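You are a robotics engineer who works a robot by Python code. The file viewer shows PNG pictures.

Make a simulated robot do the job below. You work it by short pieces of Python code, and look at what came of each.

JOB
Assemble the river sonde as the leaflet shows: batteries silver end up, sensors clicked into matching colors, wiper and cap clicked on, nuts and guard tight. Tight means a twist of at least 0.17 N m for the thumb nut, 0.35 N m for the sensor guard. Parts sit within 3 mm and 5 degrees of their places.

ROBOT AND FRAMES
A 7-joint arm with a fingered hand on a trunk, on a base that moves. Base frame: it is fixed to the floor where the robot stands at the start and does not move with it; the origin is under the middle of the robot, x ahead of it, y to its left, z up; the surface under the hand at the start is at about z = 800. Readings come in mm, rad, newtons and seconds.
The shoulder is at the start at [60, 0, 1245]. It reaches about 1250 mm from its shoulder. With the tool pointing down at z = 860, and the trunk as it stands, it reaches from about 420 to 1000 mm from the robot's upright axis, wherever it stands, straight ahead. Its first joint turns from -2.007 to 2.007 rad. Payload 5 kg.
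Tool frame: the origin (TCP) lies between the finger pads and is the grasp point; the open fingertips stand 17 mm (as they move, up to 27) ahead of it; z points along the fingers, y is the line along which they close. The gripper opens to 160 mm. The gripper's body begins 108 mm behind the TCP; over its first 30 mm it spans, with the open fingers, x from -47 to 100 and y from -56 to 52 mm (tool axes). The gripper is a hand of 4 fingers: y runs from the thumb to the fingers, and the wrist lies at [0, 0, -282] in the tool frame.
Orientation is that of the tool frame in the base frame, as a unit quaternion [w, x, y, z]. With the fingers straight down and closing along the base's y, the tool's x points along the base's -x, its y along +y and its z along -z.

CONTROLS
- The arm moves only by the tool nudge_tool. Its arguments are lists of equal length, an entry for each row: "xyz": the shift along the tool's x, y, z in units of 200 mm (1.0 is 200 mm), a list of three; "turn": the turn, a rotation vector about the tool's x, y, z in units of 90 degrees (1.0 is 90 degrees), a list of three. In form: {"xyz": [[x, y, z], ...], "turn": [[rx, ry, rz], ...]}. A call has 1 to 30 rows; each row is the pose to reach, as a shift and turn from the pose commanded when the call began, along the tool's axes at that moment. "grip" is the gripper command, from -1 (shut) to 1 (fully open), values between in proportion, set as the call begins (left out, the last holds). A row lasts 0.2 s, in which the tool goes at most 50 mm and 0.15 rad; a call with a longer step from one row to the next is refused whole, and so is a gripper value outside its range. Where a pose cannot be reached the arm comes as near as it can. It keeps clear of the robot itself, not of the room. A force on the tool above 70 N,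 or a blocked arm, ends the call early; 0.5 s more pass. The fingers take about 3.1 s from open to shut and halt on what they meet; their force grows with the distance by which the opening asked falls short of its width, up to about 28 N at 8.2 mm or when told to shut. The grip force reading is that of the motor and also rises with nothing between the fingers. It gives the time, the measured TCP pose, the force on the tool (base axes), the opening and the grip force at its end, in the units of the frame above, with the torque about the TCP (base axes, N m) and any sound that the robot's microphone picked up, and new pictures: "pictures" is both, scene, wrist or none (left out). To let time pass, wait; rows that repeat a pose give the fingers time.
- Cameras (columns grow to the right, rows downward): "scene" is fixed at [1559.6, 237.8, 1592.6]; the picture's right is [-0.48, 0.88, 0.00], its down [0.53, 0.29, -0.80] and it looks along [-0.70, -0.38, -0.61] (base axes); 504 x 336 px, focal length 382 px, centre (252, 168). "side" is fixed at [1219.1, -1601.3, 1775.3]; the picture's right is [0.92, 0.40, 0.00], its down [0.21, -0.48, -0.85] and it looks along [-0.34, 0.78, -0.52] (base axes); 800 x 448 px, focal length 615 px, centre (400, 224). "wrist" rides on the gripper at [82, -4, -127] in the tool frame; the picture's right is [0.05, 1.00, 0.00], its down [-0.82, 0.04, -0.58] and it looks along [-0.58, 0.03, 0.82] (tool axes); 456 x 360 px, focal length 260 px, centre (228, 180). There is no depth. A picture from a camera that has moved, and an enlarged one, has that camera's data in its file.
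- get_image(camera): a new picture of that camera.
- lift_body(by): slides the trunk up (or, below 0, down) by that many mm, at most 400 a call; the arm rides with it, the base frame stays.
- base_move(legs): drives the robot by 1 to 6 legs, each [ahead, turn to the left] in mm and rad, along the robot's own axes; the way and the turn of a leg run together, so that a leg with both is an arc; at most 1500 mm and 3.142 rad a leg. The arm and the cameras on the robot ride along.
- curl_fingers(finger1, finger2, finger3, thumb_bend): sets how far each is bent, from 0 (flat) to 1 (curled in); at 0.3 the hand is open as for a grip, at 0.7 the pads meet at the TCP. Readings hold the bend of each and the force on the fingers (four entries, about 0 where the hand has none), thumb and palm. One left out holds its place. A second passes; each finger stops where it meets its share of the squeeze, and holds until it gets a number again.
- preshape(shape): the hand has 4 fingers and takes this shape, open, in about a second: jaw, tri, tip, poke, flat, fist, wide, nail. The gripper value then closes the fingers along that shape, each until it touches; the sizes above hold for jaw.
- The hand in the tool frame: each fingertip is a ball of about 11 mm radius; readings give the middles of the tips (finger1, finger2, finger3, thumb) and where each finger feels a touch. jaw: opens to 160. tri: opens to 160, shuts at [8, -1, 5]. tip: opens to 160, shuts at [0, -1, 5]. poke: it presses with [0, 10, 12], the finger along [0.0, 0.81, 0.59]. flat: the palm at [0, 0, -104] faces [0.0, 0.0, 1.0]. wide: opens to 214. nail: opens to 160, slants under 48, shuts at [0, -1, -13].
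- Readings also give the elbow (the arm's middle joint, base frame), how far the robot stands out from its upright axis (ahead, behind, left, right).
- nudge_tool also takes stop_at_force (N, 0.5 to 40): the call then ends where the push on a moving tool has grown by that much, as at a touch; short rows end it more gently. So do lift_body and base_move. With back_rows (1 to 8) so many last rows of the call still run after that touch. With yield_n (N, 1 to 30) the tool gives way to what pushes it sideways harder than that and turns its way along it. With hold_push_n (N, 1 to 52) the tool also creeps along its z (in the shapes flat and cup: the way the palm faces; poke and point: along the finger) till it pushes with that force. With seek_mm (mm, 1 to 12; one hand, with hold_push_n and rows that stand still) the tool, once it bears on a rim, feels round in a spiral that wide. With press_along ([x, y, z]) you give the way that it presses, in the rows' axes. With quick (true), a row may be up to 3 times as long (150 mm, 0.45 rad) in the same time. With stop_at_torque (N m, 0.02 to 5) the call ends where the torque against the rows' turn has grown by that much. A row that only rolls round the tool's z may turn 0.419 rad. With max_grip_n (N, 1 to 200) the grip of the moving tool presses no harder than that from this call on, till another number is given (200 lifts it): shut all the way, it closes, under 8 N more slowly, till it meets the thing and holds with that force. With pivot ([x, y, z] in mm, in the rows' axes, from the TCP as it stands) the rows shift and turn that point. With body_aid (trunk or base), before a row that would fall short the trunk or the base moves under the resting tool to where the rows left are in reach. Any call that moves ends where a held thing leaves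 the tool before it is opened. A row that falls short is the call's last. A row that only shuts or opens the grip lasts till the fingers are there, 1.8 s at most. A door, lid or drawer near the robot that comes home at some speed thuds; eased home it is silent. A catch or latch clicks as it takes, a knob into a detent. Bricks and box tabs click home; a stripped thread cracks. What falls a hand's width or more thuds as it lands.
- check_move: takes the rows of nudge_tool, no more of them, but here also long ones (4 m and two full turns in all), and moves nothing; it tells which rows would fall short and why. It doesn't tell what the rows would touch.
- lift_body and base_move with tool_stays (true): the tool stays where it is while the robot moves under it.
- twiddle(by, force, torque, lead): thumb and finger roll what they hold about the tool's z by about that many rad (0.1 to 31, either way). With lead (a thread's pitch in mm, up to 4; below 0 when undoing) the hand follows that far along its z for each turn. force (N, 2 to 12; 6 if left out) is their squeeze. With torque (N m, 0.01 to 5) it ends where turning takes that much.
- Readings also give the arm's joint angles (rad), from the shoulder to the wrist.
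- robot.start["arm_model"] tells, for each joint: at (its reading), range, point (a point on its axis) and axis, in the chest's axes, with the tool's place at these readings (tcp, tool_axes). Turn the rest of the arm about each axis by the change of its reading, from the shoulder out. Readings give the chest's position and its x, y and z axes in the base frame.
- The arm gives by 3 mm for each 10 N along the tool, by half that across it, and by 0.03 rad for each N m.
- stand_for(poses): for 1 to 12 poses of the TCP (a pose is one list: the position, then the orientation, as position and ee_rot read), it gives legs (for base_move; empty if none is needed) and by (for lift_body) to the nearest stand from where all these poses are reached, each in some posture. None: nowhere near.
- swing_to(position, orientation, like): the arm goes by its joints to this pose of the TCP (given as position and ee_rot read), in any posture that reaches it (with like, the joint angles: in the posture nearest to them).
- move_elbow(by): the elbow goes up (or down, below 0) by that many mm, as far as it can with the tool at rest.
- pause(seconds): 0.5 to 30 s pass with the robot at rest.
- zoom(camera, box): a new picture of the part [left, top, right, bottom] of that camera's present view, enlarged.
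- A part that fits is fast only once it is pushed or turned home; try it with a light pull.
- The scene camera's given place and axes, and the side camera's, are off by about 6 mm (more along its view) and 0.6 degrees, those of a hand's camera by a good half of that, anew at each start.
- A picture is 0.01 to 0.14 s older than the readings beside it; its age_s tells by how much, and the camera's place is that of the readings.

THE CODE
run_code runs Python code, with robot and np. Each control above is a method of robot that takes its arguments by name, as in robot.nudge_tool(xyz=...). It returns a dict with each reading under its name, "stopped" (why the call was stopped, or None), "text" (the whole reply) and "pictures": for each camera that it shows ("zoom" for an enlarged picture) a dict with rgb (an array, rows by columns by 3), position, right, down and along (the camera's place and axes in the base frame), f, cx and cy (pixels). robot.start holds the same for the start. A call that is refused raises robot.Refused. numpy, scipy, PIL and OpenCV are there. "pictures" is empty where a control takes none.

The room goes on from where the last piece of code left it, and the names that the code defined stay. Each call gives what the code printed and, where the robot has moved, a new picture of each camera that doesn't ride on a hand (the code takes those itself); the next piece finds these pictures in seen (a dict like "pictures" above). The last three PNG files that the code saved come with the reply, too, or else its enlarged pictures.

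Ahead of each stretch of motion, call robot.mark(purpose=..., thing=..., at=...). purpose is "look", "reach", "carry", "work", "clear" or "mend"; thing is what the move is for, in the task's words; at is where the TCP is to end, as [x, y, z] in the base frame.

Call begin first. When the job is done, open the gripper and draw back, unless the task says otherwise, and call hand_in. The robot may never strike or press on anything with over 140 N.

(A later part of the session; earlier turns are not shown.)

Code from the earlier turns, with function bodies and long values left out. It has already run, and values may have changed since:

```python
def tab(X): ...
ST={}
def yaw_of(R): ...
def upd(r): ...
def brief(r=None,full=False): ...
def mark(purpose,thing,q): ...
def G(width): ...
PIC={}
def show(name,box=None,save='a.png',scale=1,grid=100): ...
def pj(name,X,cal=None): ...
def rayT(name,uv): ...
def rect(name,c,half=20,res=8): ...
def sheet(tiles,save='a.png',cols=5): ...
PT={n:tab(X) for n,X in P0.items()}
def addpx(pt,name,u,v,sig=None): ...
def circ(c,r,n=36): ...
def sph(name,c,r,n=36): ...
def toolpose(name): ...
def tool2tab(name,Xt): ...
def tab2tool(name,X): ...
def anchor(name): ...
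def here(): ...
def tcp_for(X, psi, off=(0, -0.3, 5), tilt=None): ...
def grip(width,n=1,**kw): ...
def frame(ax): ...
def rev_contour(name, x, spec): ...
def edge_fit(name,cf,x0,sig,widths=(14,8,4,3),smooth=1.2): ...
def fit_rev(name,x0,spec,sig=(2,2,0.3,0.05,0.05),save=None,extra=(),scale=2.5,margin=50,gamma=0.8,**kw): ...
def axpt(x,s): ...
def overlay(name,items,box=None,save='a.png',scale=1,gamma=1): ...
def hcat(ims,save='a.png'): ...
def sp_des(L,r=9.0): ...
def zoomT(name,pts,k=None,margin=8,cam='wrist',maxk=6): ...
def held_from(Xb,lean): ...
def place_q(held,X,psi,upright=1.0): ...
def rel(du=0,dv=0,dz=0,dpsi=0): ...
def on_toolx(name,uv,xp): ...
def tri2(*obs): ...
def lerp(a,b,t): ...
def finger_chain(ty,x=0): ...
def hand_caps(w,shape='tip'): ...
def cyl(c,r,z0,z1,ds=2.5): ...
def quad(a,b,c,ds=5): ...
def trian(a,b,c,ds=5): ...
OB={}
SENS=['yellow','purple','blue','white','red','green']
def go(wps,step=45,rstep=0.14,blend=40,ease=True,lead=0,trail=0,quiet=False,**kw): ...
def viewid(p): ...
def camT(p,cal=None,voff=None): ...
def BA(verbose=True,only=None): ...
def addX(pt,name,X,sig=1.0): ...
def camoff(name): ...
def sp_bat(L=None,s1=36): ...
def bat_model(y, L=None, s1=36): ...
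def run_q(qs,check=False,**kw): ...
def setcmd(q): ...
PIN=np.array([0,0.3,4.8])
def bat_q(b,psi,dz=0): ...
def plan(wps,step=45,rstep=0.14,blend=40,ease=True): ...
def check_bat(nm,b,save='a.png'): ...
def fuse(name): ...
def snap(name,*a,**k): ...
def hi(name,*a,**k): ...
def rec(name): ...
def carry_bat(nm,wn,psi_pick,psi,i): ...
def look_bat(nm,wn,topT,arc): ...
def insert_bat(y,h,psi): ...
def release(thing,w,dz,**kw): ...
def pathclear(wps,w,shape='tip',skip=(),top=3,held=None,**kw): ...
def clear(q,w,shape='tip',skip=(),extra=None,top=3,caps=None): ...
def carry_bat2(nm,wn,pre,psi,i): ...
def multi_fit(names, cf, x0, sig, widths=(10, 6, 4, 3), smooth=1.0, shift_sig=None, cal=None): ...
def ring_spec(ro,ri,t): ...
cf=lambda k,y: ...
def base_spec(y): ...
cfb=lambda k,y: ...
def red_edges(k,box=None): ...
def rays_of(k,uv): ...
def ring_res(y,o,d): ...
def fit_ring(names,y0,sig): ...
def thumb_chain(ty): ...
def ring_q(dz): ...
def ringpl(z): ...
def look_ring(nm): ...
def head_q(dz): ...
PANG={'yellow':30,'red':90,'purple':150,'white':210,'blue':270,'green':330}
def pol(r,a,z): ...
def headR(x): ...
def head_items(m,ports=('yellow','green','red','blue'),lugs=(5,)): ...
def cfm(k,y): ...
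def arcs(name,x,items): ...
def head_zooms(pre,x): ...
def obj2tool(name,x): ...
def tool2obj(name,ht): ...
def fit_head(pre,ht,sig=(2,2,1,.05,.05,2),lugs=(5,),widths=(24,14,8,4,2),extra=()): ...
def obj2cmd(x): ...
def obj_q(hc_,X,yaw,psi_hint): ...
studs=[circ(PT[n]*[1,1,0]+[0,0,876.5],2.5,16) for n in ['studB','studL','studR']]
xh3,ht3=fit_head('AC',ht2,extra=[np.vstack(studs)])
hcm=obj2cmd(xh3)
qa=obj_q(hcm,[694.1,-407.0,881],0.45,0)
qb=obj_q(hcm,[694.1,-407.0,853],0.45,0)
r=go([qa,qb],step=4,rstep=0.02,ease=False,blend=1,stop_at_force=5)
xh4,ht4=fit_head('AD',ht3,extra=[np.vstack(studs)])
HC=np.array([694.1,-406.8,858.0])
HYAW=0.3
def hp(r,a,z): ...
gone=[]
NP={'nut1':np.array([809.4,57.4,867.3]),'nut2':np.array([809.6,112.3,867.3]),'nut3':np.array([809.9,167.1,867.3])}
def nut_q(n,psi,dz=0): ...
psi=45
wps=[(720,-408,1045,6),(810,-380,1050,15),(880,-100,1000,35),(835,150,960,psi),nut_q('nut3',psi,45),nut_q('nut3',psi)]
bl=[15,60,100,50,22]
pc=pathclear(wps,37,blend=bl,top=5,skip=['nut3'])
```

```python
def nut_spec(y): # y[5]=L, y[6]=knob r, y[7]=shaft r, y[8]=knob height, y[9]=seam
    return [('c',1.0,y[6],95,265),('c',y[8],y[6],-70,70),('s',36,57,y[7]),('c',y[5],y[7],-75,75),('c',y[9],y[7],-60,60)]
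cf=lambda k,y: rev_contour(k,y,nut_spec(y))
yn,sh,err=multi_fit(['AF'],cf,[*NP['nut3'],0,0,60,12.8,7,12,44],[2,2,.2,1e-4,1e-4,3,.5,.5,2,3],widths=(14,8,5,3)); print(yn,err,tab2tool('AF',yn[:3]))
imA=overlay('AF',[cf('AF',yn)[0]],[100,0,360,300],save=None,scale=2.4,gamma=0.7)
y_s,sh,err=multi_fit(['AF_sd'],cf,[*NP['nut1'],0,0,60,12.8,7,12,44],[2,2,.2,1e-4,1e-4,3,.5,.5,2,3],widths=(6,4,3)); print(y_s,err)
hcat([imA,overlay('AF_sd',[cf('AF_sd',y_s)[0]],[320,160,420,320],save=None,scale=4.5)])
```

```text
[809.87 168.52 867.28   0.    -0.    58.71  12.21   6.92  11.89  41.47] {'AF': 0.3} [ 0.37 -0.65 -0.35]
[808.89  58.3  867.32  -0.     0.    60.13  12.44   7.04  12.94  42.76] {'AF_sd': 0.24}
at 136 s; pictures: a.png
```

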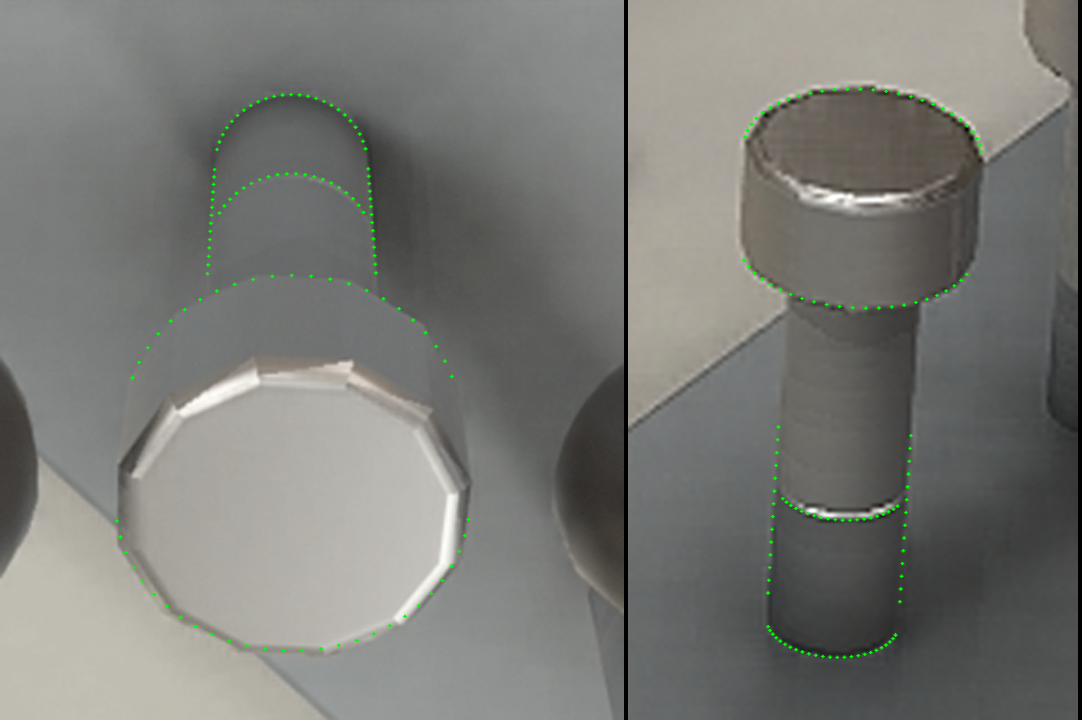

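```python
NL=59.6
SPN=[('c',1.0,12.4,95,265),('c',12.4,12.4,-70,70),('s',36,57,6.95),('c',NL,6.95,-75,75),('c',42.2,6.95,-60,60)]
def look_nut(nm,topT,stud=None,save='a.png',lean0=(0,0)):
    snap(nm); top=tool2tab(nm,topT); rec(nm)
    P=[circ(top,14),circ(top+[0,0,-62],9)]+([circ(PT[stud],6),circ(PT[stud]+[0,0,-12],11)] if stud else [])
    zoomT(nm,np.vstack(P),margin=4)
    y,e=fit_rev(nm,[*top,*lean0],SPN,sig=(2,2,0.2,.05,.05),widths=(22,12,6,3)); bot=axpt(y,NL)
    print('top tool',tab2tool(nm,y[:3]),'lean',np.round(y[3:5],4).tolist(),'bottom',bot,e)
    ex=[circ([*PT[stud][:2],876.6],2.2,14),circ([*PT[stud][:2],864],10.86,36)] if stud else []
    overlay(nm,[rev_contour(nm,y,SPN)[0]]+ex,save=save,scale=2.4,gamma=0.75); return y
HN_=[((0,0,5),(0,0,53),7)]
topT=tab2tool('AF',yn[:3])
grip(0,max_grip_n=12)
c0=tab(ST['cp']); psi=5
hov=(*tcp_for([*PT['studB'][:2],876.6+14+54],psi,PIN),psi)
wps=[(c0[0],c0[1],925,45),(865,80,985,38),(880,-200,1000,20),(825,-390,985,psi),(hov[0]+3,hov[1],hov[2]+18,psi),hov]
bl=[25,50,100,50,15]
pc=pathclear(wps,24,blend=bl,top=5,skip=['nut3','tray'],held=HN_); print(pc); assert pc[0][0]>5
mark('carry','thumb nut 1',tcp_for([*PT['studB'][:2],921],psi,PIN))
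go(wps,blend=bl,step=[28,45,48,48,35,20]); OB.pop('nut3')
y2=look_nut('AG',topT,'studB')
```

```text
t 137.9 tab [809.31 167.57 866.7 ] yaw 45.02 zax [-0.001, 0.002, -1.0] F [-0.1, -0.1, 0.5] T [0.01, -0.02, 0.01] w 22.8 gf 11.8 stop None
   > mean force: [-0.07, -0.05, 0.03]
   > touch: [-, [0.1, 10.8, 6.1], -, [-0.2, -14.5, 2.7]]
   > joints allow a turn about the tool's z of: [2.967, -4.887]
   tips [-0.4, 18.2, 5.6] [0.0, -23.6, 2.1] [0.1, 10.0, 0.0, 0.0, 9.9, 0.0]
[(13.4, 'hbody', 'held', [766.0, -400.0, 949.0, 5.0]), (17.6, 'nut2', 'f0', [810.0, 167.0, 873.0, 45.0]), (24.4, 'nut1', 'o', [810.0, 167.0, 873.0, 45.0]), (28.9, 'port_yellow', 'held', [766.0, -400.0, 949.0, 5.0]), (32.7, 'port_green', 'f0', [766.0, -400.0, 949.0, 5.0])]
t 142.0 tab [ 764.98 -401.49  950.4 ] yaw 4.79 zax [0.002, -0.002, -1.0] F [0.3, -0.2, -0.7] T [0.01, -0.01, 0.04] w 22.8 gf 12.0 stop None
   > touch: [-, [0.2, 9.4, 6.3], -, [-0.1, -13.5, 5.5]]
   > joints allow a turn about the tool's z of: [2.967, -4.538]
AG cmd [ 766.19 -399.79  949.4 ] read-cmd [-1.21 -1.7   1.  ] cam-cmd [-0.92 -1.8   1.  ] yaw err -0.19 zax [0.0014, -0.0019, -1.0]
top tool [ 2.64 -2.14 -0.26] lean [0.0012, -0.0419] bottom [ 768.01 -401.09  890.78] 0.5286779500508912
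at 142 s; pictures: scene, side, a.png
```

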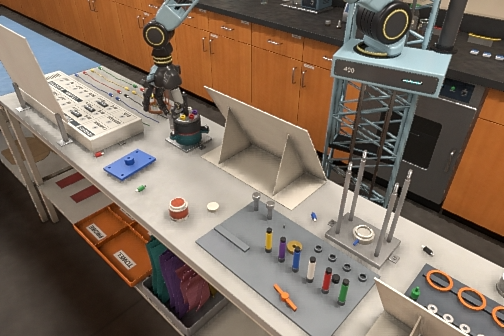

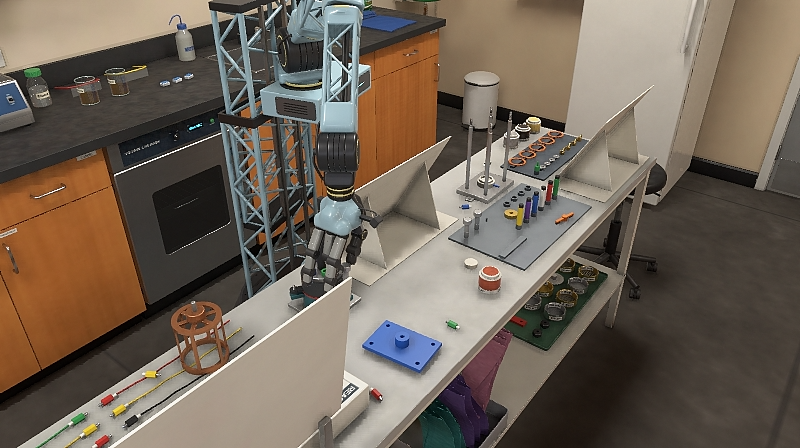

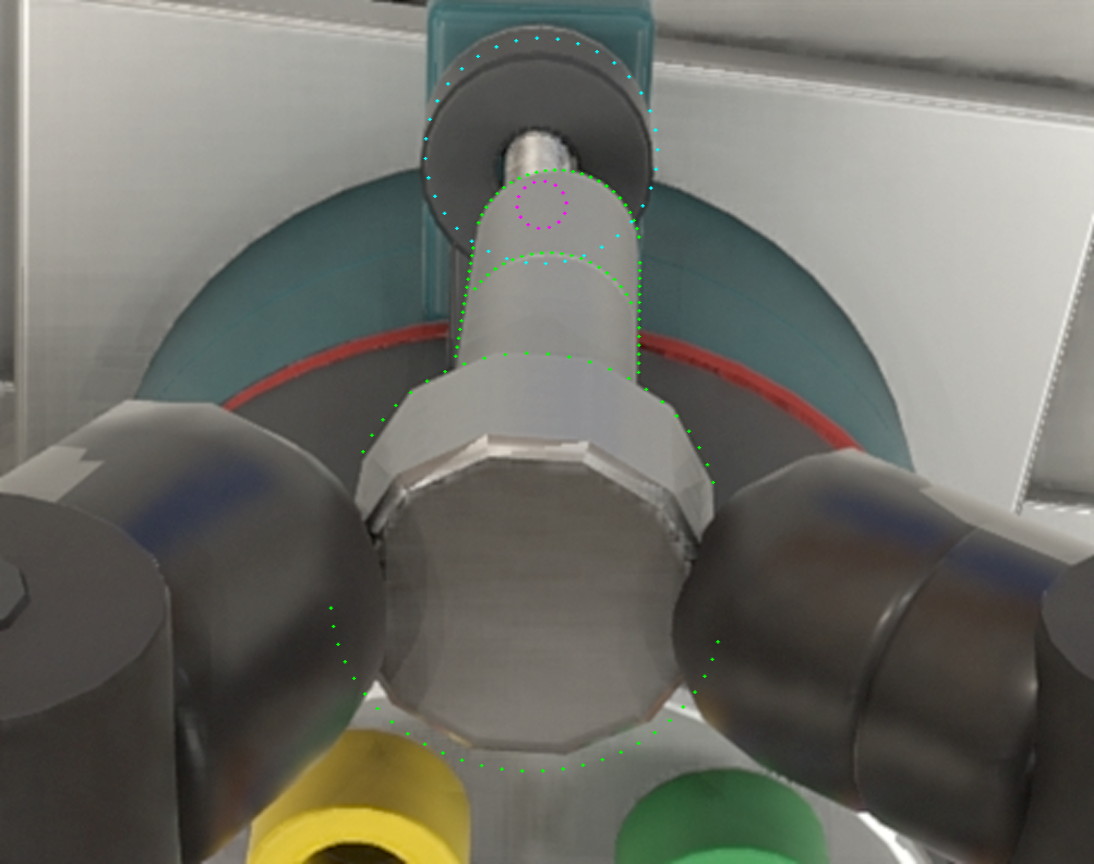

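```python
SPN2=[('c',1.0,12.4,140,220),('c',12.4,12.4,-70,70),('s',36,57,6.95),('c',NL,6.95,-75,75),('c',42.2,6.95,-60,60),('c',0,11.4,-50,50)]
res=[]
for z0 in (3,5,7):
    top=tool2tab('AG',[0.3,-2,z0])
    y,e=fit_rev('AG',[*top,0,-0.04],SPN2,sig=(2,2,3,.05,.05),widths=(14,8,5,3)); print(tab2tool('AG',y[:3]),np.round(y[3:5],4).tolist(),axpt(y,NL),e); res.append((e,y))
y2=min(res,key=lambda a:a[0])[1]
zoomT('AG_sc',np.vstack([circ([766,-400,950],25),circ([766,-400,855],25)]),cam='scene'); zoomT('AG_sd',np.vstack([circ([766,-400,950],25),circ([766,-400,855],25)]),cam='side')
zoomT('peg_sc',circ([810,167,815],20),cam='scene')
hcat([overlay('AG',[rev_contour('AG',y2,SPN2)[0]],[100,0,360,360],save=None,scale=2.2,gamma=0.75),overlay('AG_sc',[rev_contour('AG_sc',y2,SPN2[1:])[0]],[150,40,350,300],save=None,scale=3),overlay('peg_sc',[],[150,60,350,260],save=None,scale=3)])
print(ST['r']['finger forces'])
```

```text
[-0.33 -1.87  5.71] [0.0153, -0.0383] [ 765.92 -401.41  884.8 ] 0.2848643306045814
[-0.47 -1.84  5.98] [0.016, -0.0378] [ 765.82 -401.42  884.53] 0.31451797507925106
[-0.48 -1.85  5.98] [0.016, -0.038] [ 765.82 -401.43  884.53] 0.3218626411713376
[0.1, 8.9, 0.1, 0.0, 8.5, 0.1]
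at 142 s; pictures: a.png
```

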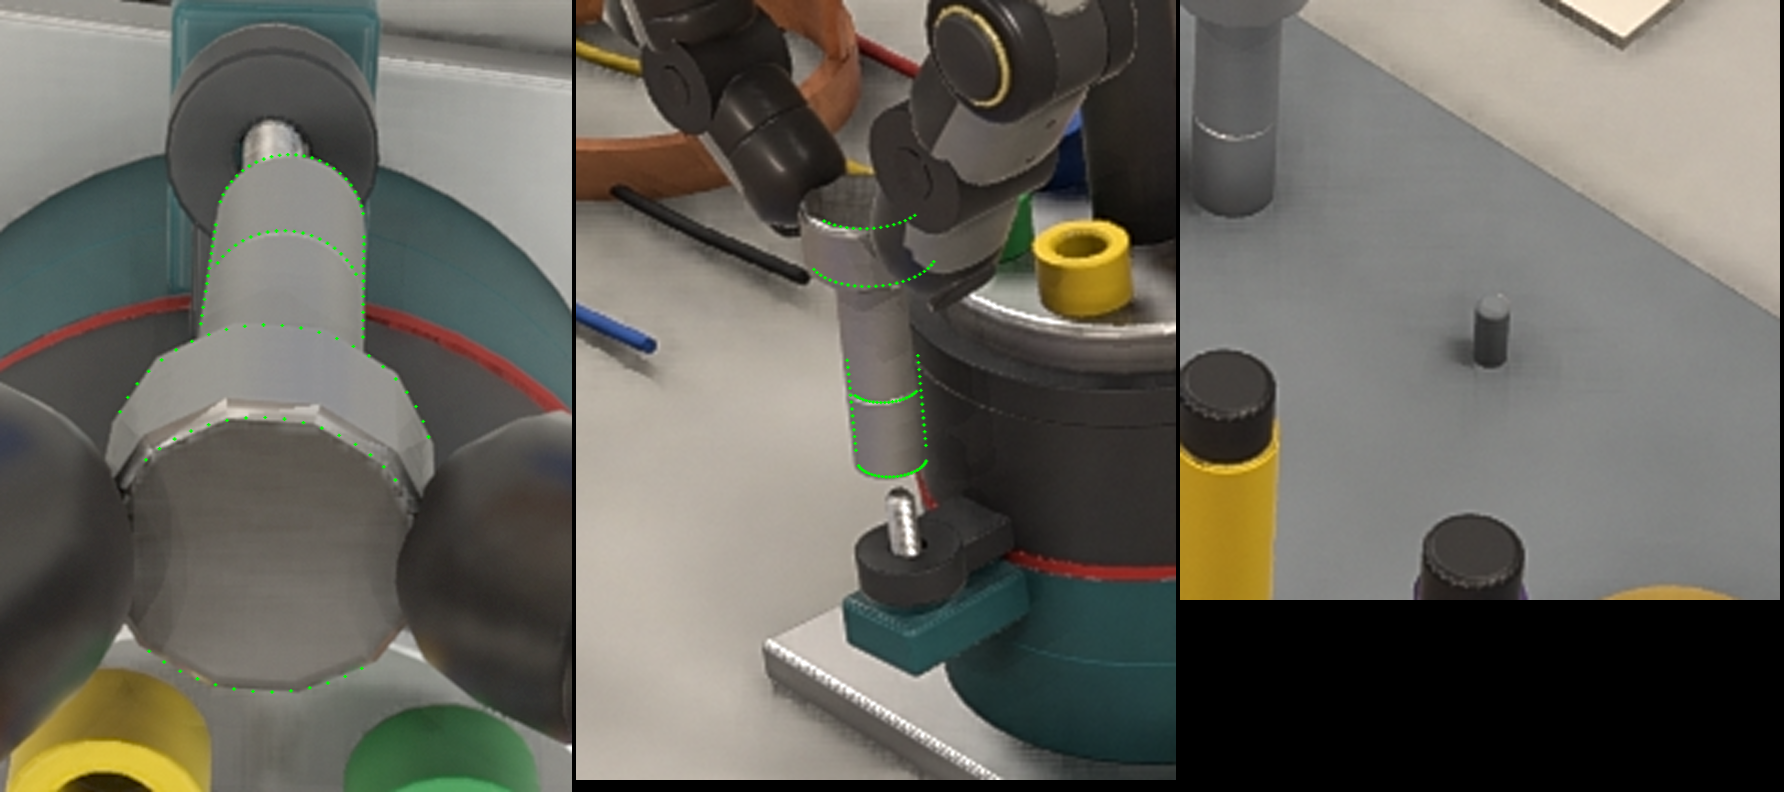

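```python
def lugfit(nm,stud):
    c0=[*PT[stud][:2],864]
    y,e=edge_fit(nm,lambda x:rev_contour(nm,x,[('c',0,10.86,-100,100),('c',6,10.86,-60,60),('c',0,3.67,-70,70)]),[*c0,0,0],[1.5,1.5,0.3,1e-4,1e-4],widths=(10,6,3)); return y,e
yl,e=lugfit('AG','studB'); print(yl,e)
ys,e=edge_fit('AG',lambda x:rev_contour('AG',x,[('s',8,11,3.0)]),[*PT['studB'][:2],876.6,0,0],[.3,1.5,.01,1e-4,1e-4],widths=(6,4,3)); print(ys,e)
st=np.array([(yl[0]+PT['studB'][0])/2,ys[1],876.6]); print(st)
held=held_from(axpt(y2,NL),y2[3:5]); print(held)
qa=place_q(held,st+[0,0,3],5); qb=place_q(held,st+[0,0,-14],5)
r=go([qa,qb],step=3,rstep=0.02,ease=False,blend=1,stop_at_force=3); print(r['finger forces'])
topT=tab2tool('AG',y2[:3]); SPN=SPN2
y3=look_nut('AH',topT,'studB')
zoomT('AH_sc',np.vstack([circ([766,-400,950],25),circ([766,-400,855],25)]),cam='scene'); overlay('AH_sc',[],[150,40,350,300],save='b.png',scale=3);
```

```text
[ 764.94 -399.89  864.07    0.     -0.  ] 1.0065123025223897
[ 766.22 -399.84  876.6    -0.      0.  ] 0.0068024262052882555
[ 765.58 -399.84  876.6 ]
(array([-0.42,  1.59, 64.6 ]), array([0.01, 0.04, 1.  ]))
t 144.1 tab [ 765.32 -402.74  934.3 ] yaw 4.69 zax [-0.018, 0.031, -0.999] F [-0.9, 0.2, 0.1] T [0.0, 0.0, 0.01] w 22.0 gf 12.1 stop stopped in row 8: the force on the tool changed by as much as was asked; the commanded pose now lies on the row's line, as far along as the tool got
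   > touch: [-, [-0.5, 10.7, 5.6], -, [0.4, -12.9, 6.7]]
   > joints allow a turn about the tool's z of: [2.967, -4.538]
   > stopped in row 8: the force on the tool changed by as much as was asked; the commanded pose now lies on the row's line, as far along as the tool got
[0.0, 9.4, 0.0, 0.0, 8.7, 0.1]
AH cmd [ 766.85 -400.7   934.31] read-cmd [-1.53 -2.05 -0.01] cam-cmd [ 0.68 -1.68  0.33] yaw err -0.14 zax [-0.014, 0.034, -0.9993]
top tool [-0.15 -1.33  5.74] lean [0.0047, 0.0006] bottom [ 766.5  -400.4   869.13] 0.2638762917260786
at 144 s; pictures: scene, side, a.png, b.png
```

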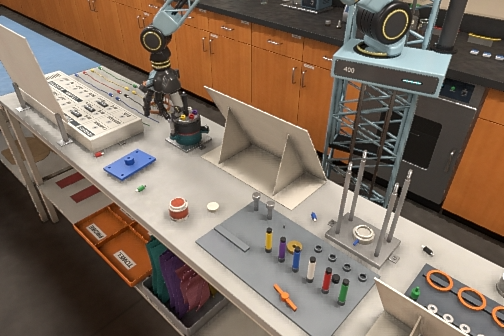

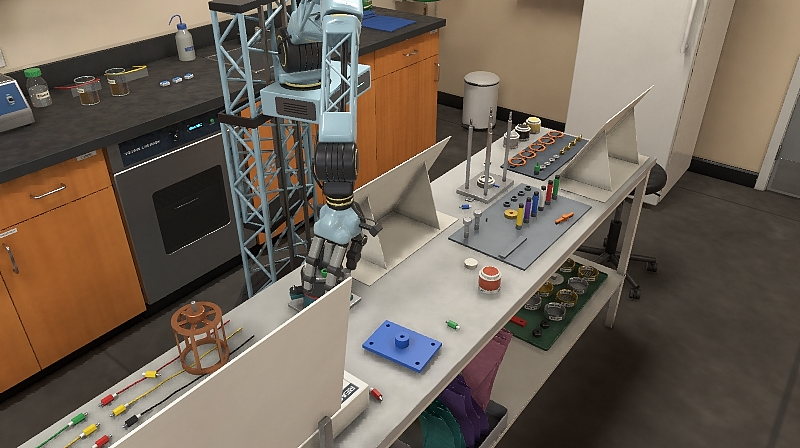

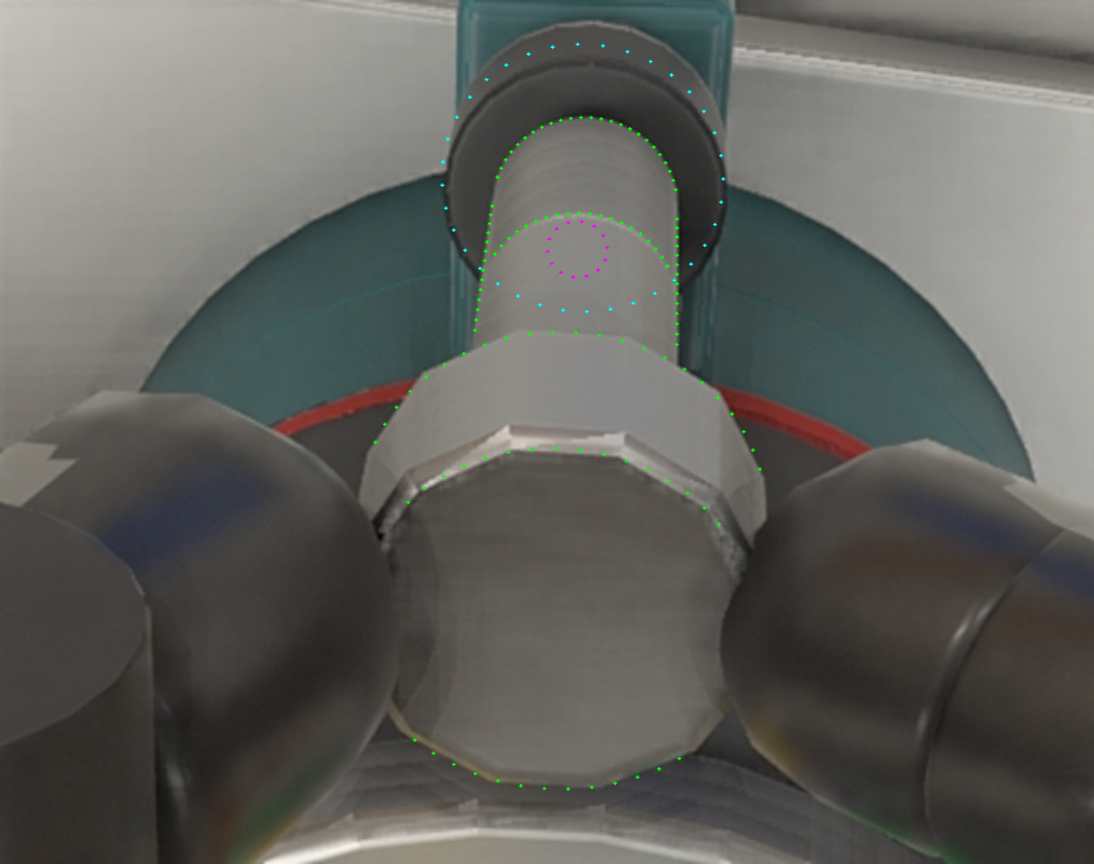

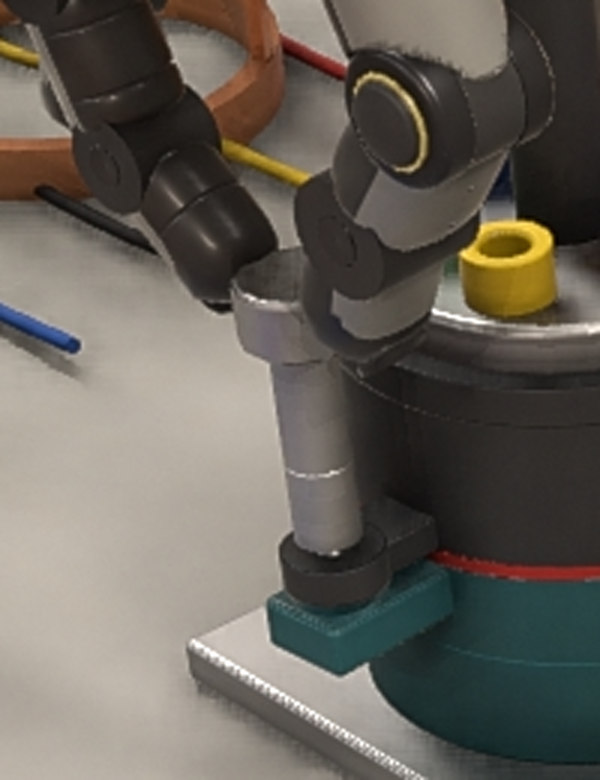

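```python
for n,rng in [('studB',range(-55,85,10)),('studR',range(0,125,10)),('studL',range(-115,5,10))]:
    print(n)
    for psi in rng: print('  ',psi,clear((*tcp_for([*PT[n][:2],918.5],psi,PIN),psi),32,top=2))
```

```text
studB
   -55 [(-12.0, 'post', 'o'), (-11.3, 'port_white', 'o')]
   -45 [(-10.1, 'port_blue', 'o'), (-6.5, 'post', 'o')]
   -35 [(-5.8, 'port_blue', 'o'), (-2.0, 'hbody', 'o')]
   -25 [(6.5, 'port_blue', 'o'), (7.2, 'hbody', 'o')]
   -15 [(13.8, 'hbody', 'f0'), (16.8, 'port_green', 'f0')]
   -5 [(17.3, 'hbody', 'f0'), (21.7, 'port_green', 'f0')]
   5 [(20.6, 'hbody', 'f0'), (23.9, 'port_yellow', 't0')]
   15 [(17.4, 'hbody', 't0'), (19.0, 'port_yellow', 't0')]
   25 [(13.1, 'hbody', 't0'), (13.9, 'port_yellow', 't0')]
   35 [(8.6, 'hbody', 't0'), (8.8, 'port_yellow', 't0')]
   45 [(3.7, 'port_yellow', 't0'), (4.6, 'hbody', 't0')]
   55 [(-1.0, 'port_yellow', 't0'), (1.3, 'hbody', 't0')]
   65 [(-4.8, 'port_yellow', 't0'), (-0.7, 'hbody', 't0')]
   75 [(-6.7, 'port_yellow', 't0'), (-1.5, 'post', 't2')]
studR
   0 [(-3.8, 'port_white', 't0'), (-0.8, 'hbody', 't0')]
   10 [(-0.8, 'port_white', 't0'), (1.0, 'hbody', 't0')]
   20 [(3.6, 'port_white', 't0'), (4.2, 'hbody', 't0')]
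   30 [(8.1, 'hbody', 't0'), (8.5, 'port_white', 't0')]
   40 [(12.5, 'hbody', 't0'), (13.7, 'port_white', 't0')]
   50 [(17.0, 'hbody', 't0'), (18.8, 'port_white', 't0')]
   60 [(20.5, 'hbody', 't0'), (23.8, 'port_white', 't0')]
   70 [(17.6, 'hbody', 'f0'), (21.1, 'port_blue', 'f0')]
   80 [(14.2, 'hbody', 'f0'), (16.5, 'port_blue', 'f0')]
   90 [(7.2, 'port_green', 'o'), (8.4, 'hbody', 'o')]
   100 [(-3.9, 'port_green', 'o'), (-1.3, 'hbody', 'o')]
   110 [(-7.7, 'port_green', 'o'), (-5.5, 'post', 'o')]
   120 [(-12.1, 'port_yellow', 'o'), (-12.1, 'post', 'o')]
studL
   -115 [(-2.9, 'port_red', 't0'), (-1.0, 'hbody', 't0')]
   -105 [(-0.3, 'port_red', 't0'), (0.7, 'hbody', 't0')]
   -95 [(3.8, 'hbody', 't0'), (3.8, 'port_red', 't0')]
   -85 [(7.7, 'hbody', 't0'), (8.7, 'port_red', 't0')]
   -75 [(8.7, 'leaf', 'body'), (12.1, 'hbody', 't0')]
   -65 [(7.9, 'leaf', 'body'), (16.6, 'hbody', 't0')]
   -55 [(8.4, 'leaf', 'body'), (20.1, 'hbody', 't0')]
   -45 [(10.1, 'leaf', 'body'), (16.9, 'hbody', 'f0')]
   -35 [(12.6, 'leaf', 'body'), (13.3, 'hbody', 'f0')]
   -25 [(6.1, 'leaf', 't2'), (6.3, 'port_white', 'o')]
   -15 [(-3.1, 'port_white', 'o'), (-1.6, 'hbody', 'o')]
   -5 [(-7.2, 'leaf', 't2'), (-6.6, 'post', 'o')]
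at 144 s; pictures: none, as the robot has not moved
```

```python
off=toolpose('AH')[0]-tab(ST['cp']); ntop=y3[:3]-off; print(ntop)
q=(*tcp_for(ntop+[0,0,-7],5,(0,-0.7,4.8)),5)
mark('work','thumb nut 1',q)
go([q],lead=1,grip=G(32),step=8,rstep=0.03,ease=False)
y4=look_nut('AI',[0,-0.7,-2.2],'studB',save='b.png')
r=upd(robot.twiddle(by=0.5,force=8,lead=2.0,torque=0.2)); print(r['text'])
y5=look_nut('AJ',[0,-0.7,-2.2],'studB')
```

```text
[ 766.5  -399.19  928.63]
t 146.0 tab [ 765.74 -399.32  925.9 ] yaw 4.90 zax [-0.005, 0.003, -1.0] F [-1.0, -0.1, 0.3] T [0.0, 0.01, -0.01] w 33.0 gf 0.1 stop None
   > joints allow a turn about the tool's z of: [2.967, -4.538]
AI cmd [ 766.56 -399.89  926.43] read-cmd [-0.82  0.57 -0.53] cam-cmd [0.67 1.26 0.12] yaw err -0.20 zax [-0.0034, 0.0028, -1.0]
top tool [-0.6   0.23 -2.18] lean [0.006, 0.0004] bottom [ 766.3  -399.55  868.87] 0.35875313034776546
time_s: 153.1
position: [636.4, -584.3, 925.6]
ee_rot: [0.0, 0.944, -0.331, -0.001]
ft_force: [0.3, 1.2, 0.0]
mean force: [-0.13, -0.03, 0.26]
wrist_torque: [-0.02, 0.02, 0.06]
gripper_width: 30.4
grasp_force: 0.1
shape: tip
bend: [0.02, 0.62, 0.03, 0.62]
finger forces: [0.0, 0.0, 0.0, 0.0, 0.0, 0.0]
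fingertips: [[30.0, 124.2, -12.8], [-0.4, 25.6, 5.8], [-30.4, 121.6, -11.8], [-0.1, -27.7, 3.4]]
joint angles: [0.648, 0.904, -0.414, 1.6, 0.485, 0.742, 0.962]
elbow: [519.3, -264.0, 1522.6]
trunk travel left (down, up): [-600.0, 390.0]
robot x, y, heading: [135.7, 2.8, -0.002]
stands out: [590.0, 310.0, 350.0, 718.0]
chest position: [141.0, 0.3, 1245.0]
chest axes: [[1.0, 0.0002, -0.0001], [-0.0002, 1.0, 0.0002], [0.0001, -0.0002, 1.0]]
fingers rolled: 0.506
strokes: 1
AJ cmd [ 766.56 -399.89  926.43] read-cmd [-0.62  0.21 -0.83] cam-cmd [ 0.7  -0.53 -0.33] yaw err -28.52 zax [-0.0027, -0.0006, -1.0]
top tool [-0.52 -0.14 -2.23] lean [-0.0015, -0.002] bottom [ 766.09 -399.78  868.67] 0.2598171405747264
at 153 s; pictures: scene, side, b.png, a.png
```

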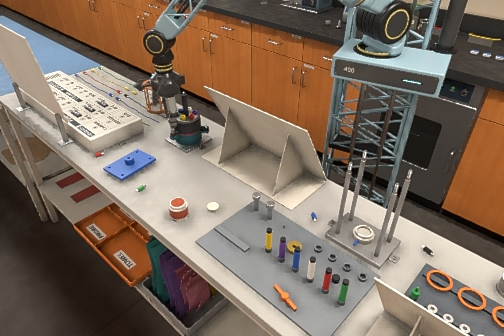

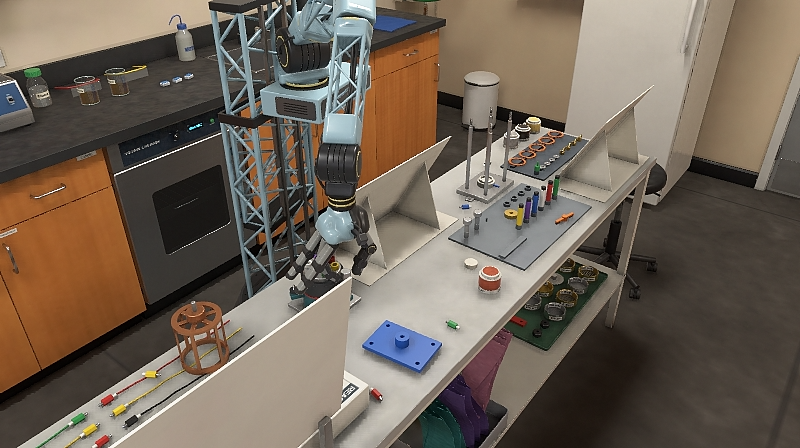

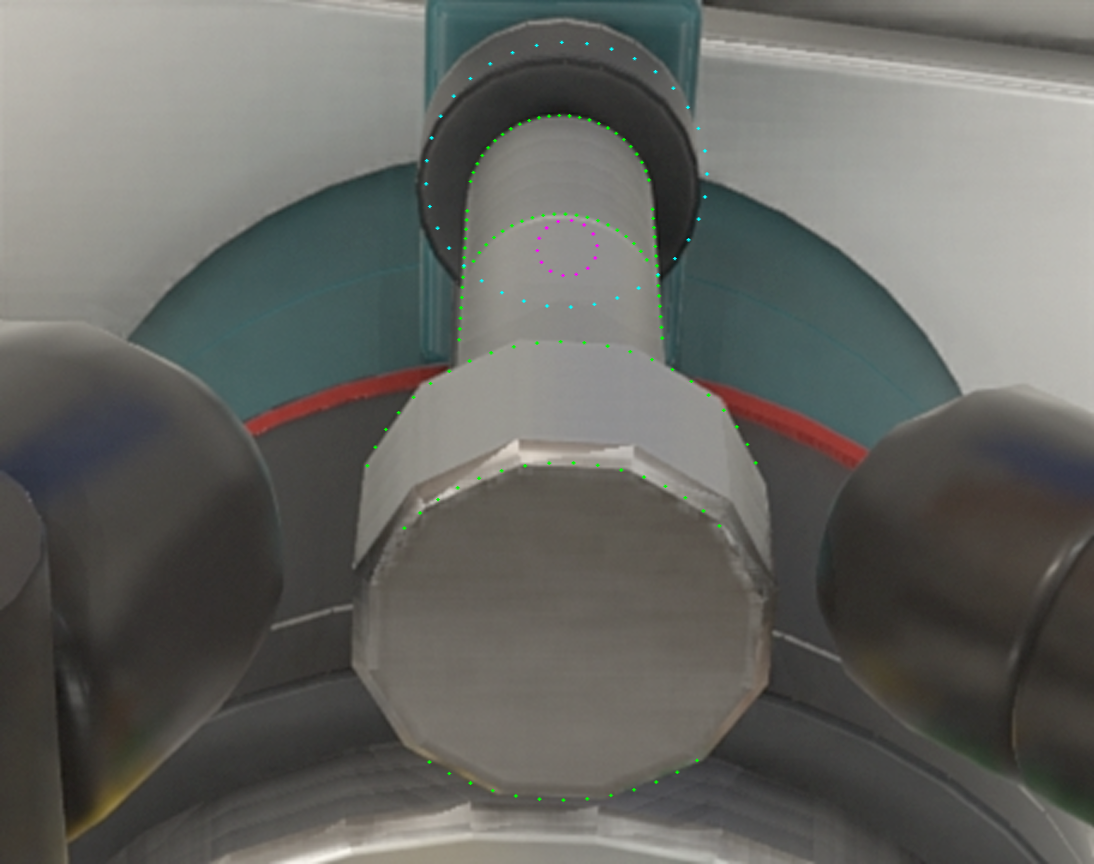

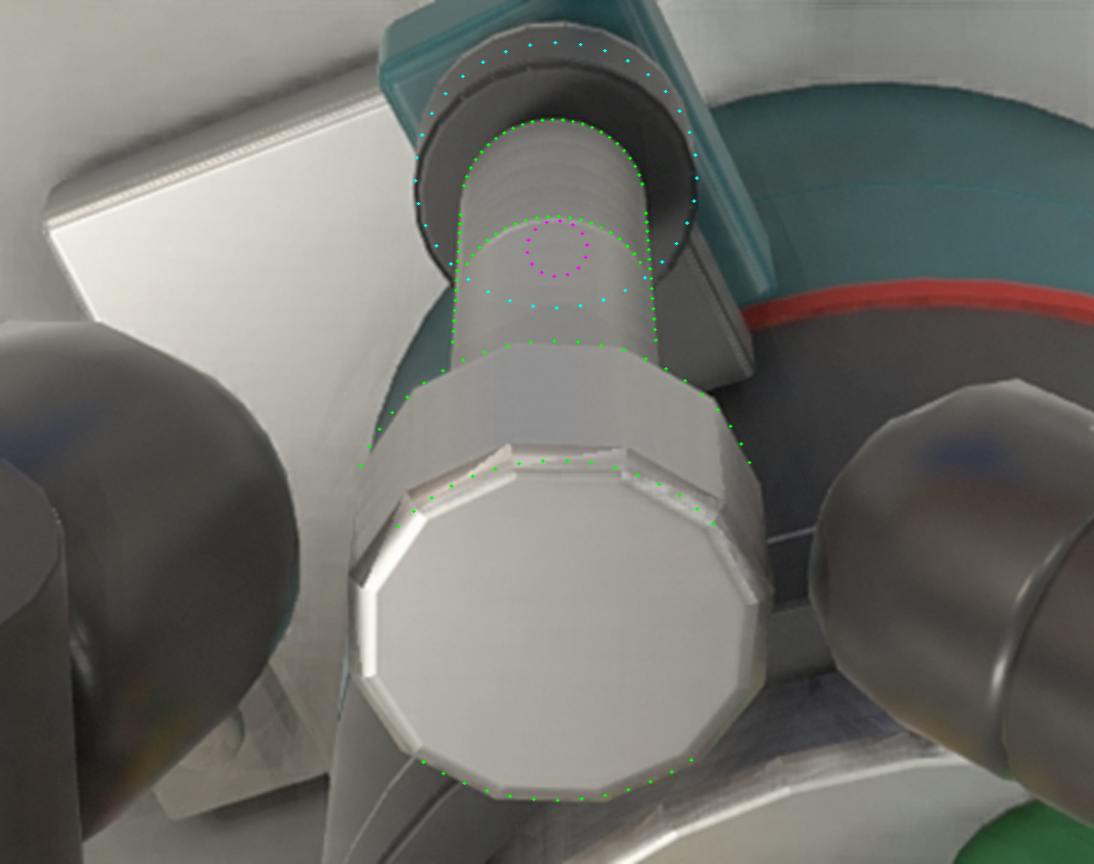

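```python
c0=tab(ST['cp']); setcmd((c0[0],c0[1],c0[2]-0.16,-23.6))
def roll_rows(psi1,rs,dz=0,dxy=(0,0),lead=1,ease=False):
    st=np.r_[tab(ST['cp']),ST['psi'],ST['tilt']]; st[2]+=dz; st[:2]+=dxy
    n=max(1,int(np.ceil(abs(np.radians(psi1-st[3]))/rs)))
    return [st.copy() for _ in range(lead)]+[np.r_[st[:3],st[3]+(psi1-st[3])*(i+1)/n,st[4:]] for i in range(n)]
def back(psi1,w=31,dz=0,dxy=(0,0),lead=1):
    return run_q(roll_rows(psi1,0.38,dz,dxy,lead),grip=G(w))
def stroke(psi1,force=14,tq=0.12,rs=0.24,w=10):
    p0=ST['psi']; r=run_q(roll_rows(psi1,rs),grip=G(w),max_grip_n=force,stop_at_torque=tq)
    print('  stroke %.1f -> %.1f'%(p0,yaw_of(ST['R'])),'t',r['time_s'],'F',r['ft_force'],'T',r['wrist_torque'],'w',r['gripper_width'],'ff',r['finger forces'],'bend',r['bend'][0],r['stopped'])
    return r
def nut_now(nm,ztop,c,save=None):
    snap(nm); top=np.array([c[0],c[1],ztop]); zoomT(nm,np.vstack([circ(top,14),circ([c[0],c[1],858],12)]),margin=4)
    y,e=fit_rev(nm,[*top,0,0],SPN,sig=(1,1,1.5,.004,.004),widths=(16,8,5,3))
    R=toolpose(nm)[1]
    if save: overlay(nm,[rev_contour(nm,y,SPN)[0]],save=save,scale=2,gamma=0.75)
    print('  nut top',y[:3],'tool',tab2tool(nm,y[:3]),e); return y
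r=back(40,lead=0); brief(r); print(r['finger forces'])
yN=nut_now('AK',928.4,PT['studB'],'b.png')
r=stroke(-24)
yN=nut_now('AL',928.2,PT['studB'],'a.png')
```

```text
t 154.4 tab [ 765.86 -398.98  926.  ] yaw 40.07 zax [-0.005, 0.002, -1.0] F [0.7, -1.6, 0.2] T [-0.02, 0.04, 0.01] w 30.5 gf 0.1 stop None
   > joints allow a turn about the tool's z of: [3.491, -4.014]
[0.1, 0.0, 0.1, 0.1, 0.1, 0.0]
  nut top [ 766.36 -400.06  925.78] tool [-0.89  0.38  0.54] 0.3926853725763959
  stroke 40.0 -> -24.4 t 156.6 F [0.4, -2.7, -0.8] T [-0.06, 0.0, 0.03] w 19.8 ff [0.0, 12.9, 0.0, 0.0, 11.5, 0.0] bend 0.26 None
  nut top [ 766.53 -399.32  928.43] tool [-0.77 -0.18 -2.51] 0.2617602457728372
at 157 s; pictures: scene, side, b.png, a.png
```

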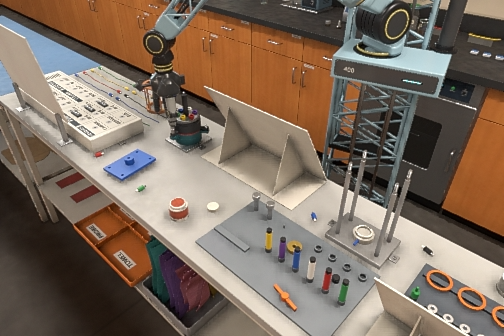

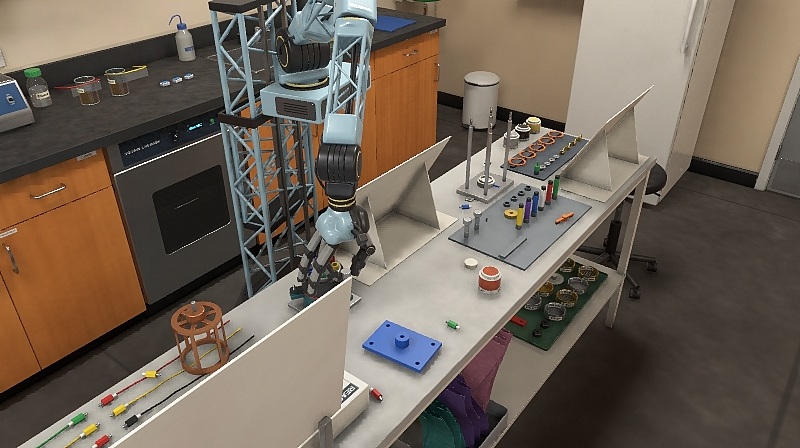

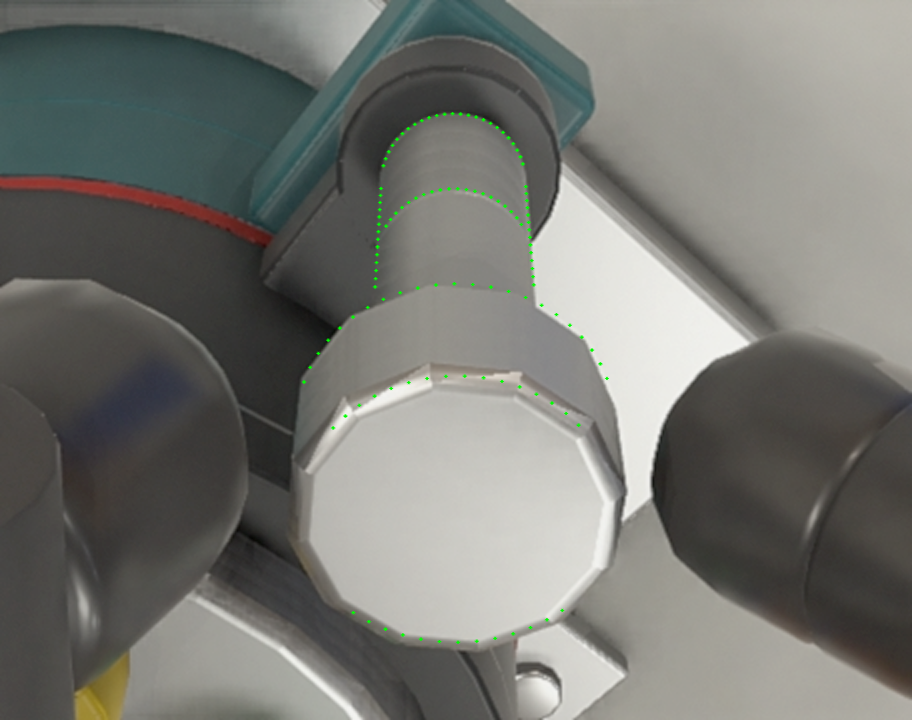

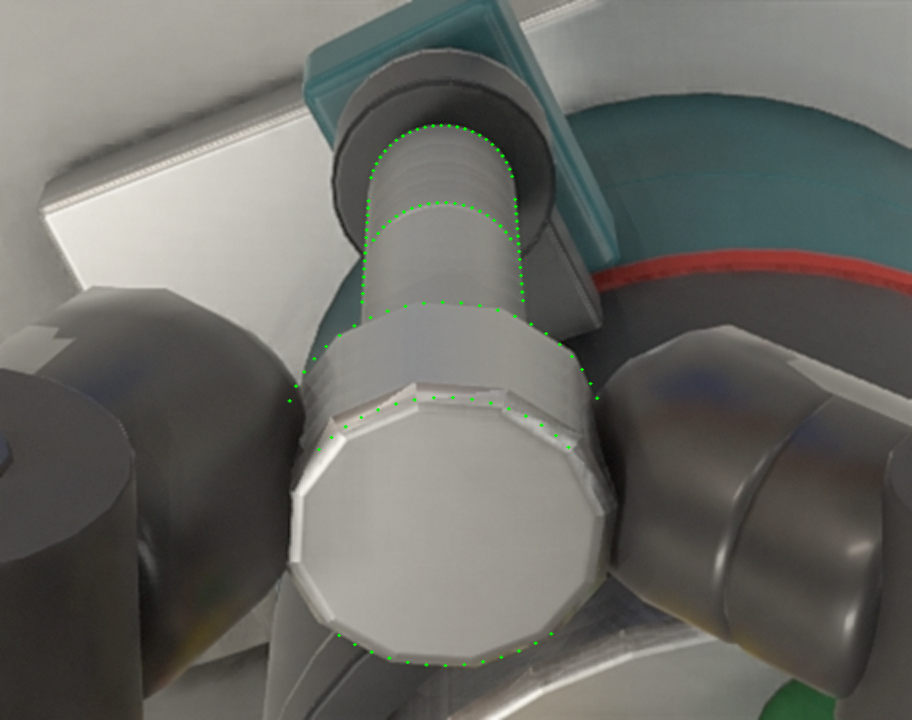

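```python
SCB={}
def nut_gap(nm,stud,zb,cam='scene',save=None):
    c=PT[stud]
    if nm not in PIC:
        if (stud,cam) not in SCB:
            zoomT(nm,np.vstack([circ([c[0],c[1],950],25),circ([c[0],c[1],855],25)]),cam=cam)
        else: zoomT(nm,np.vstack([circ([c[0],c[1],950],25),circ([c[0],c[1],855],25)]),cam=cam)
    sp=[('s',44,57,6.95),('c',NL,6.95,-70,70),('c',42.2,6.95,-60,60)]
    o,M=camT(PIC[nm]); s_=M[:,0]
    cf=lambda y: rev_contour(nm,[c[0]+y[0]*s_[0],c[1]+y[0]*s_[1],y[1]+NL,0,0],sp)
    y,e=edge_fit(nm,cf,[0,zb],[1.5,2],widths=(3,2,2),smooth=0.7)
    uv=pj(nm,[c[0],c[1],880]); im=overlay(nm,[cf(y)[0][::3]],[uv[0]-35,uv[1]-50,uv[0]+35,uv[1]+50],save=save,scale=5)
    print('  nut bottom z %.2f lateral %.2f'%(y[1],y[0]),round(e,2)); return y[1],im
z0_,im0=nut_gap('AH_sc','studB',869)
z1_,im1=nut_gap('AL_sc','studB',868.5); ims=[im0,im1]; zb=z1_
for i in range(2):
    back(40,dz=-0.4); r=stroke(-24)
    zb,im=nut_gap('AM%d_sc'%i,'studB',zb-0.3); ims.append(im)
    if r['stopped']: break
hcat(ims)
```

```text
nut bottom z 867.52 lateral -0.03 0.27
  nut bottom z 867.22 lateral -0.04 0.15
  stroke 40.0 -> -24.5 t 161.0 F [0.1, -0.9, -0.1] T [-0.02, -0.03, 0.09] w 20.6 ff [0.0, 12.2, 0.0, 0.1, 11.9, 0.0] bend 0.27 None
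  nut bottom z 867.05 lateral -0.08 0.25
  stroke 40.0 -> -24.2 t 165.3 F [1.3, -1.2, -0.8] T [-0.07, -0.01, -0.01] w 22.0 ff [0.0, 11.4, 0.0, 0.0, 11.1, 0.0] bend 0.24 None
  nut bottom z 866.91 lateral -0.10 0.24
at 165 s; pictures: scene, side, a.png
```

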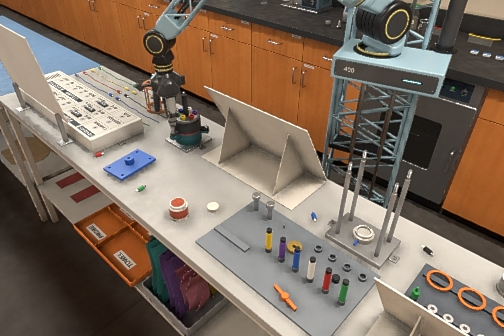

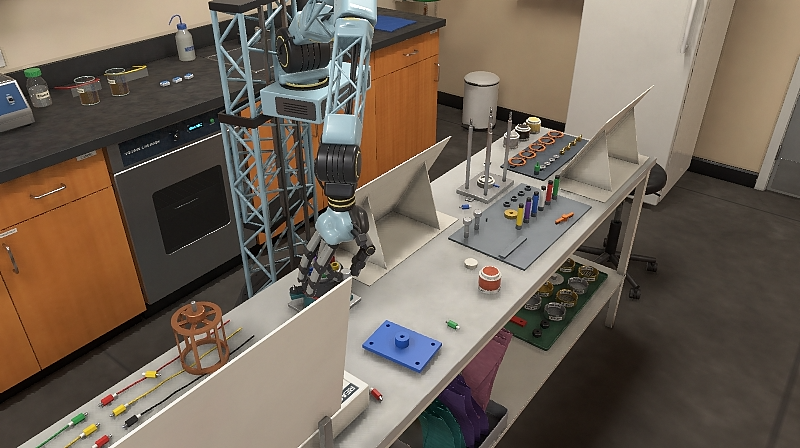

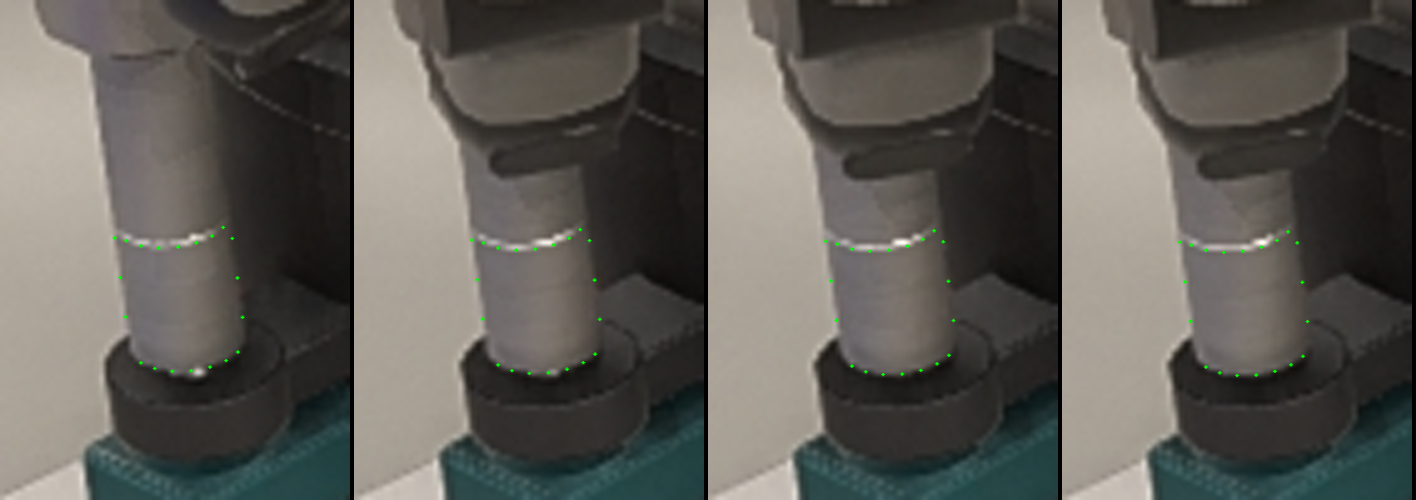

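```python
c=PT['studB']
yl,e=edge_fit('AM1_sc',lambda x:rev_contour('AM1_sc',x,[('c',0,10.86,-100,80),('c',6,10.86,-70,70)]),[c[0]-0.7,c[1]+0.3,863.5,0,0],[.4,.4,2,1e-4,1e-4],widths=(3,2,2),smooth=0.7); print('lug',yl,e)
def psi_range(stud,ztcp,mid,margin=3.5,w=30):
    ok=lambda p,w_: clear((*PT[stud][:2],ztcp,p),w_,top=1,skip=['nut'+stud])[0][0]>=margin
    hi_=mid
    while ok(hi_+2,w) and hi_<mid+70: hi_+=2
    lo=mid
    while ok(lo-2,w) and lo>mid-70: lo-=2
    return lo,hi_
for z in (928,926.5,925): print(z,[psi_range(s,z,m) for s,m in [('studB',5),('studR',60),('studL',-55)]])
print(tab(ST['cp']))
```

```text
lug [ 765.51 -399.78  863.56    0.      0.  ] 0.7737207604727581
928 [(-27, 47), (18, 94), (-99, -23)]
926.5 [(-27, 47), (18, 94), (-99, -23)]
925 [(-27, 47), (18, 92), (-97, -23)]
[ 766.56 -399.89  925.47]
at 165 s; pictures: none, as the robot has not moved
```

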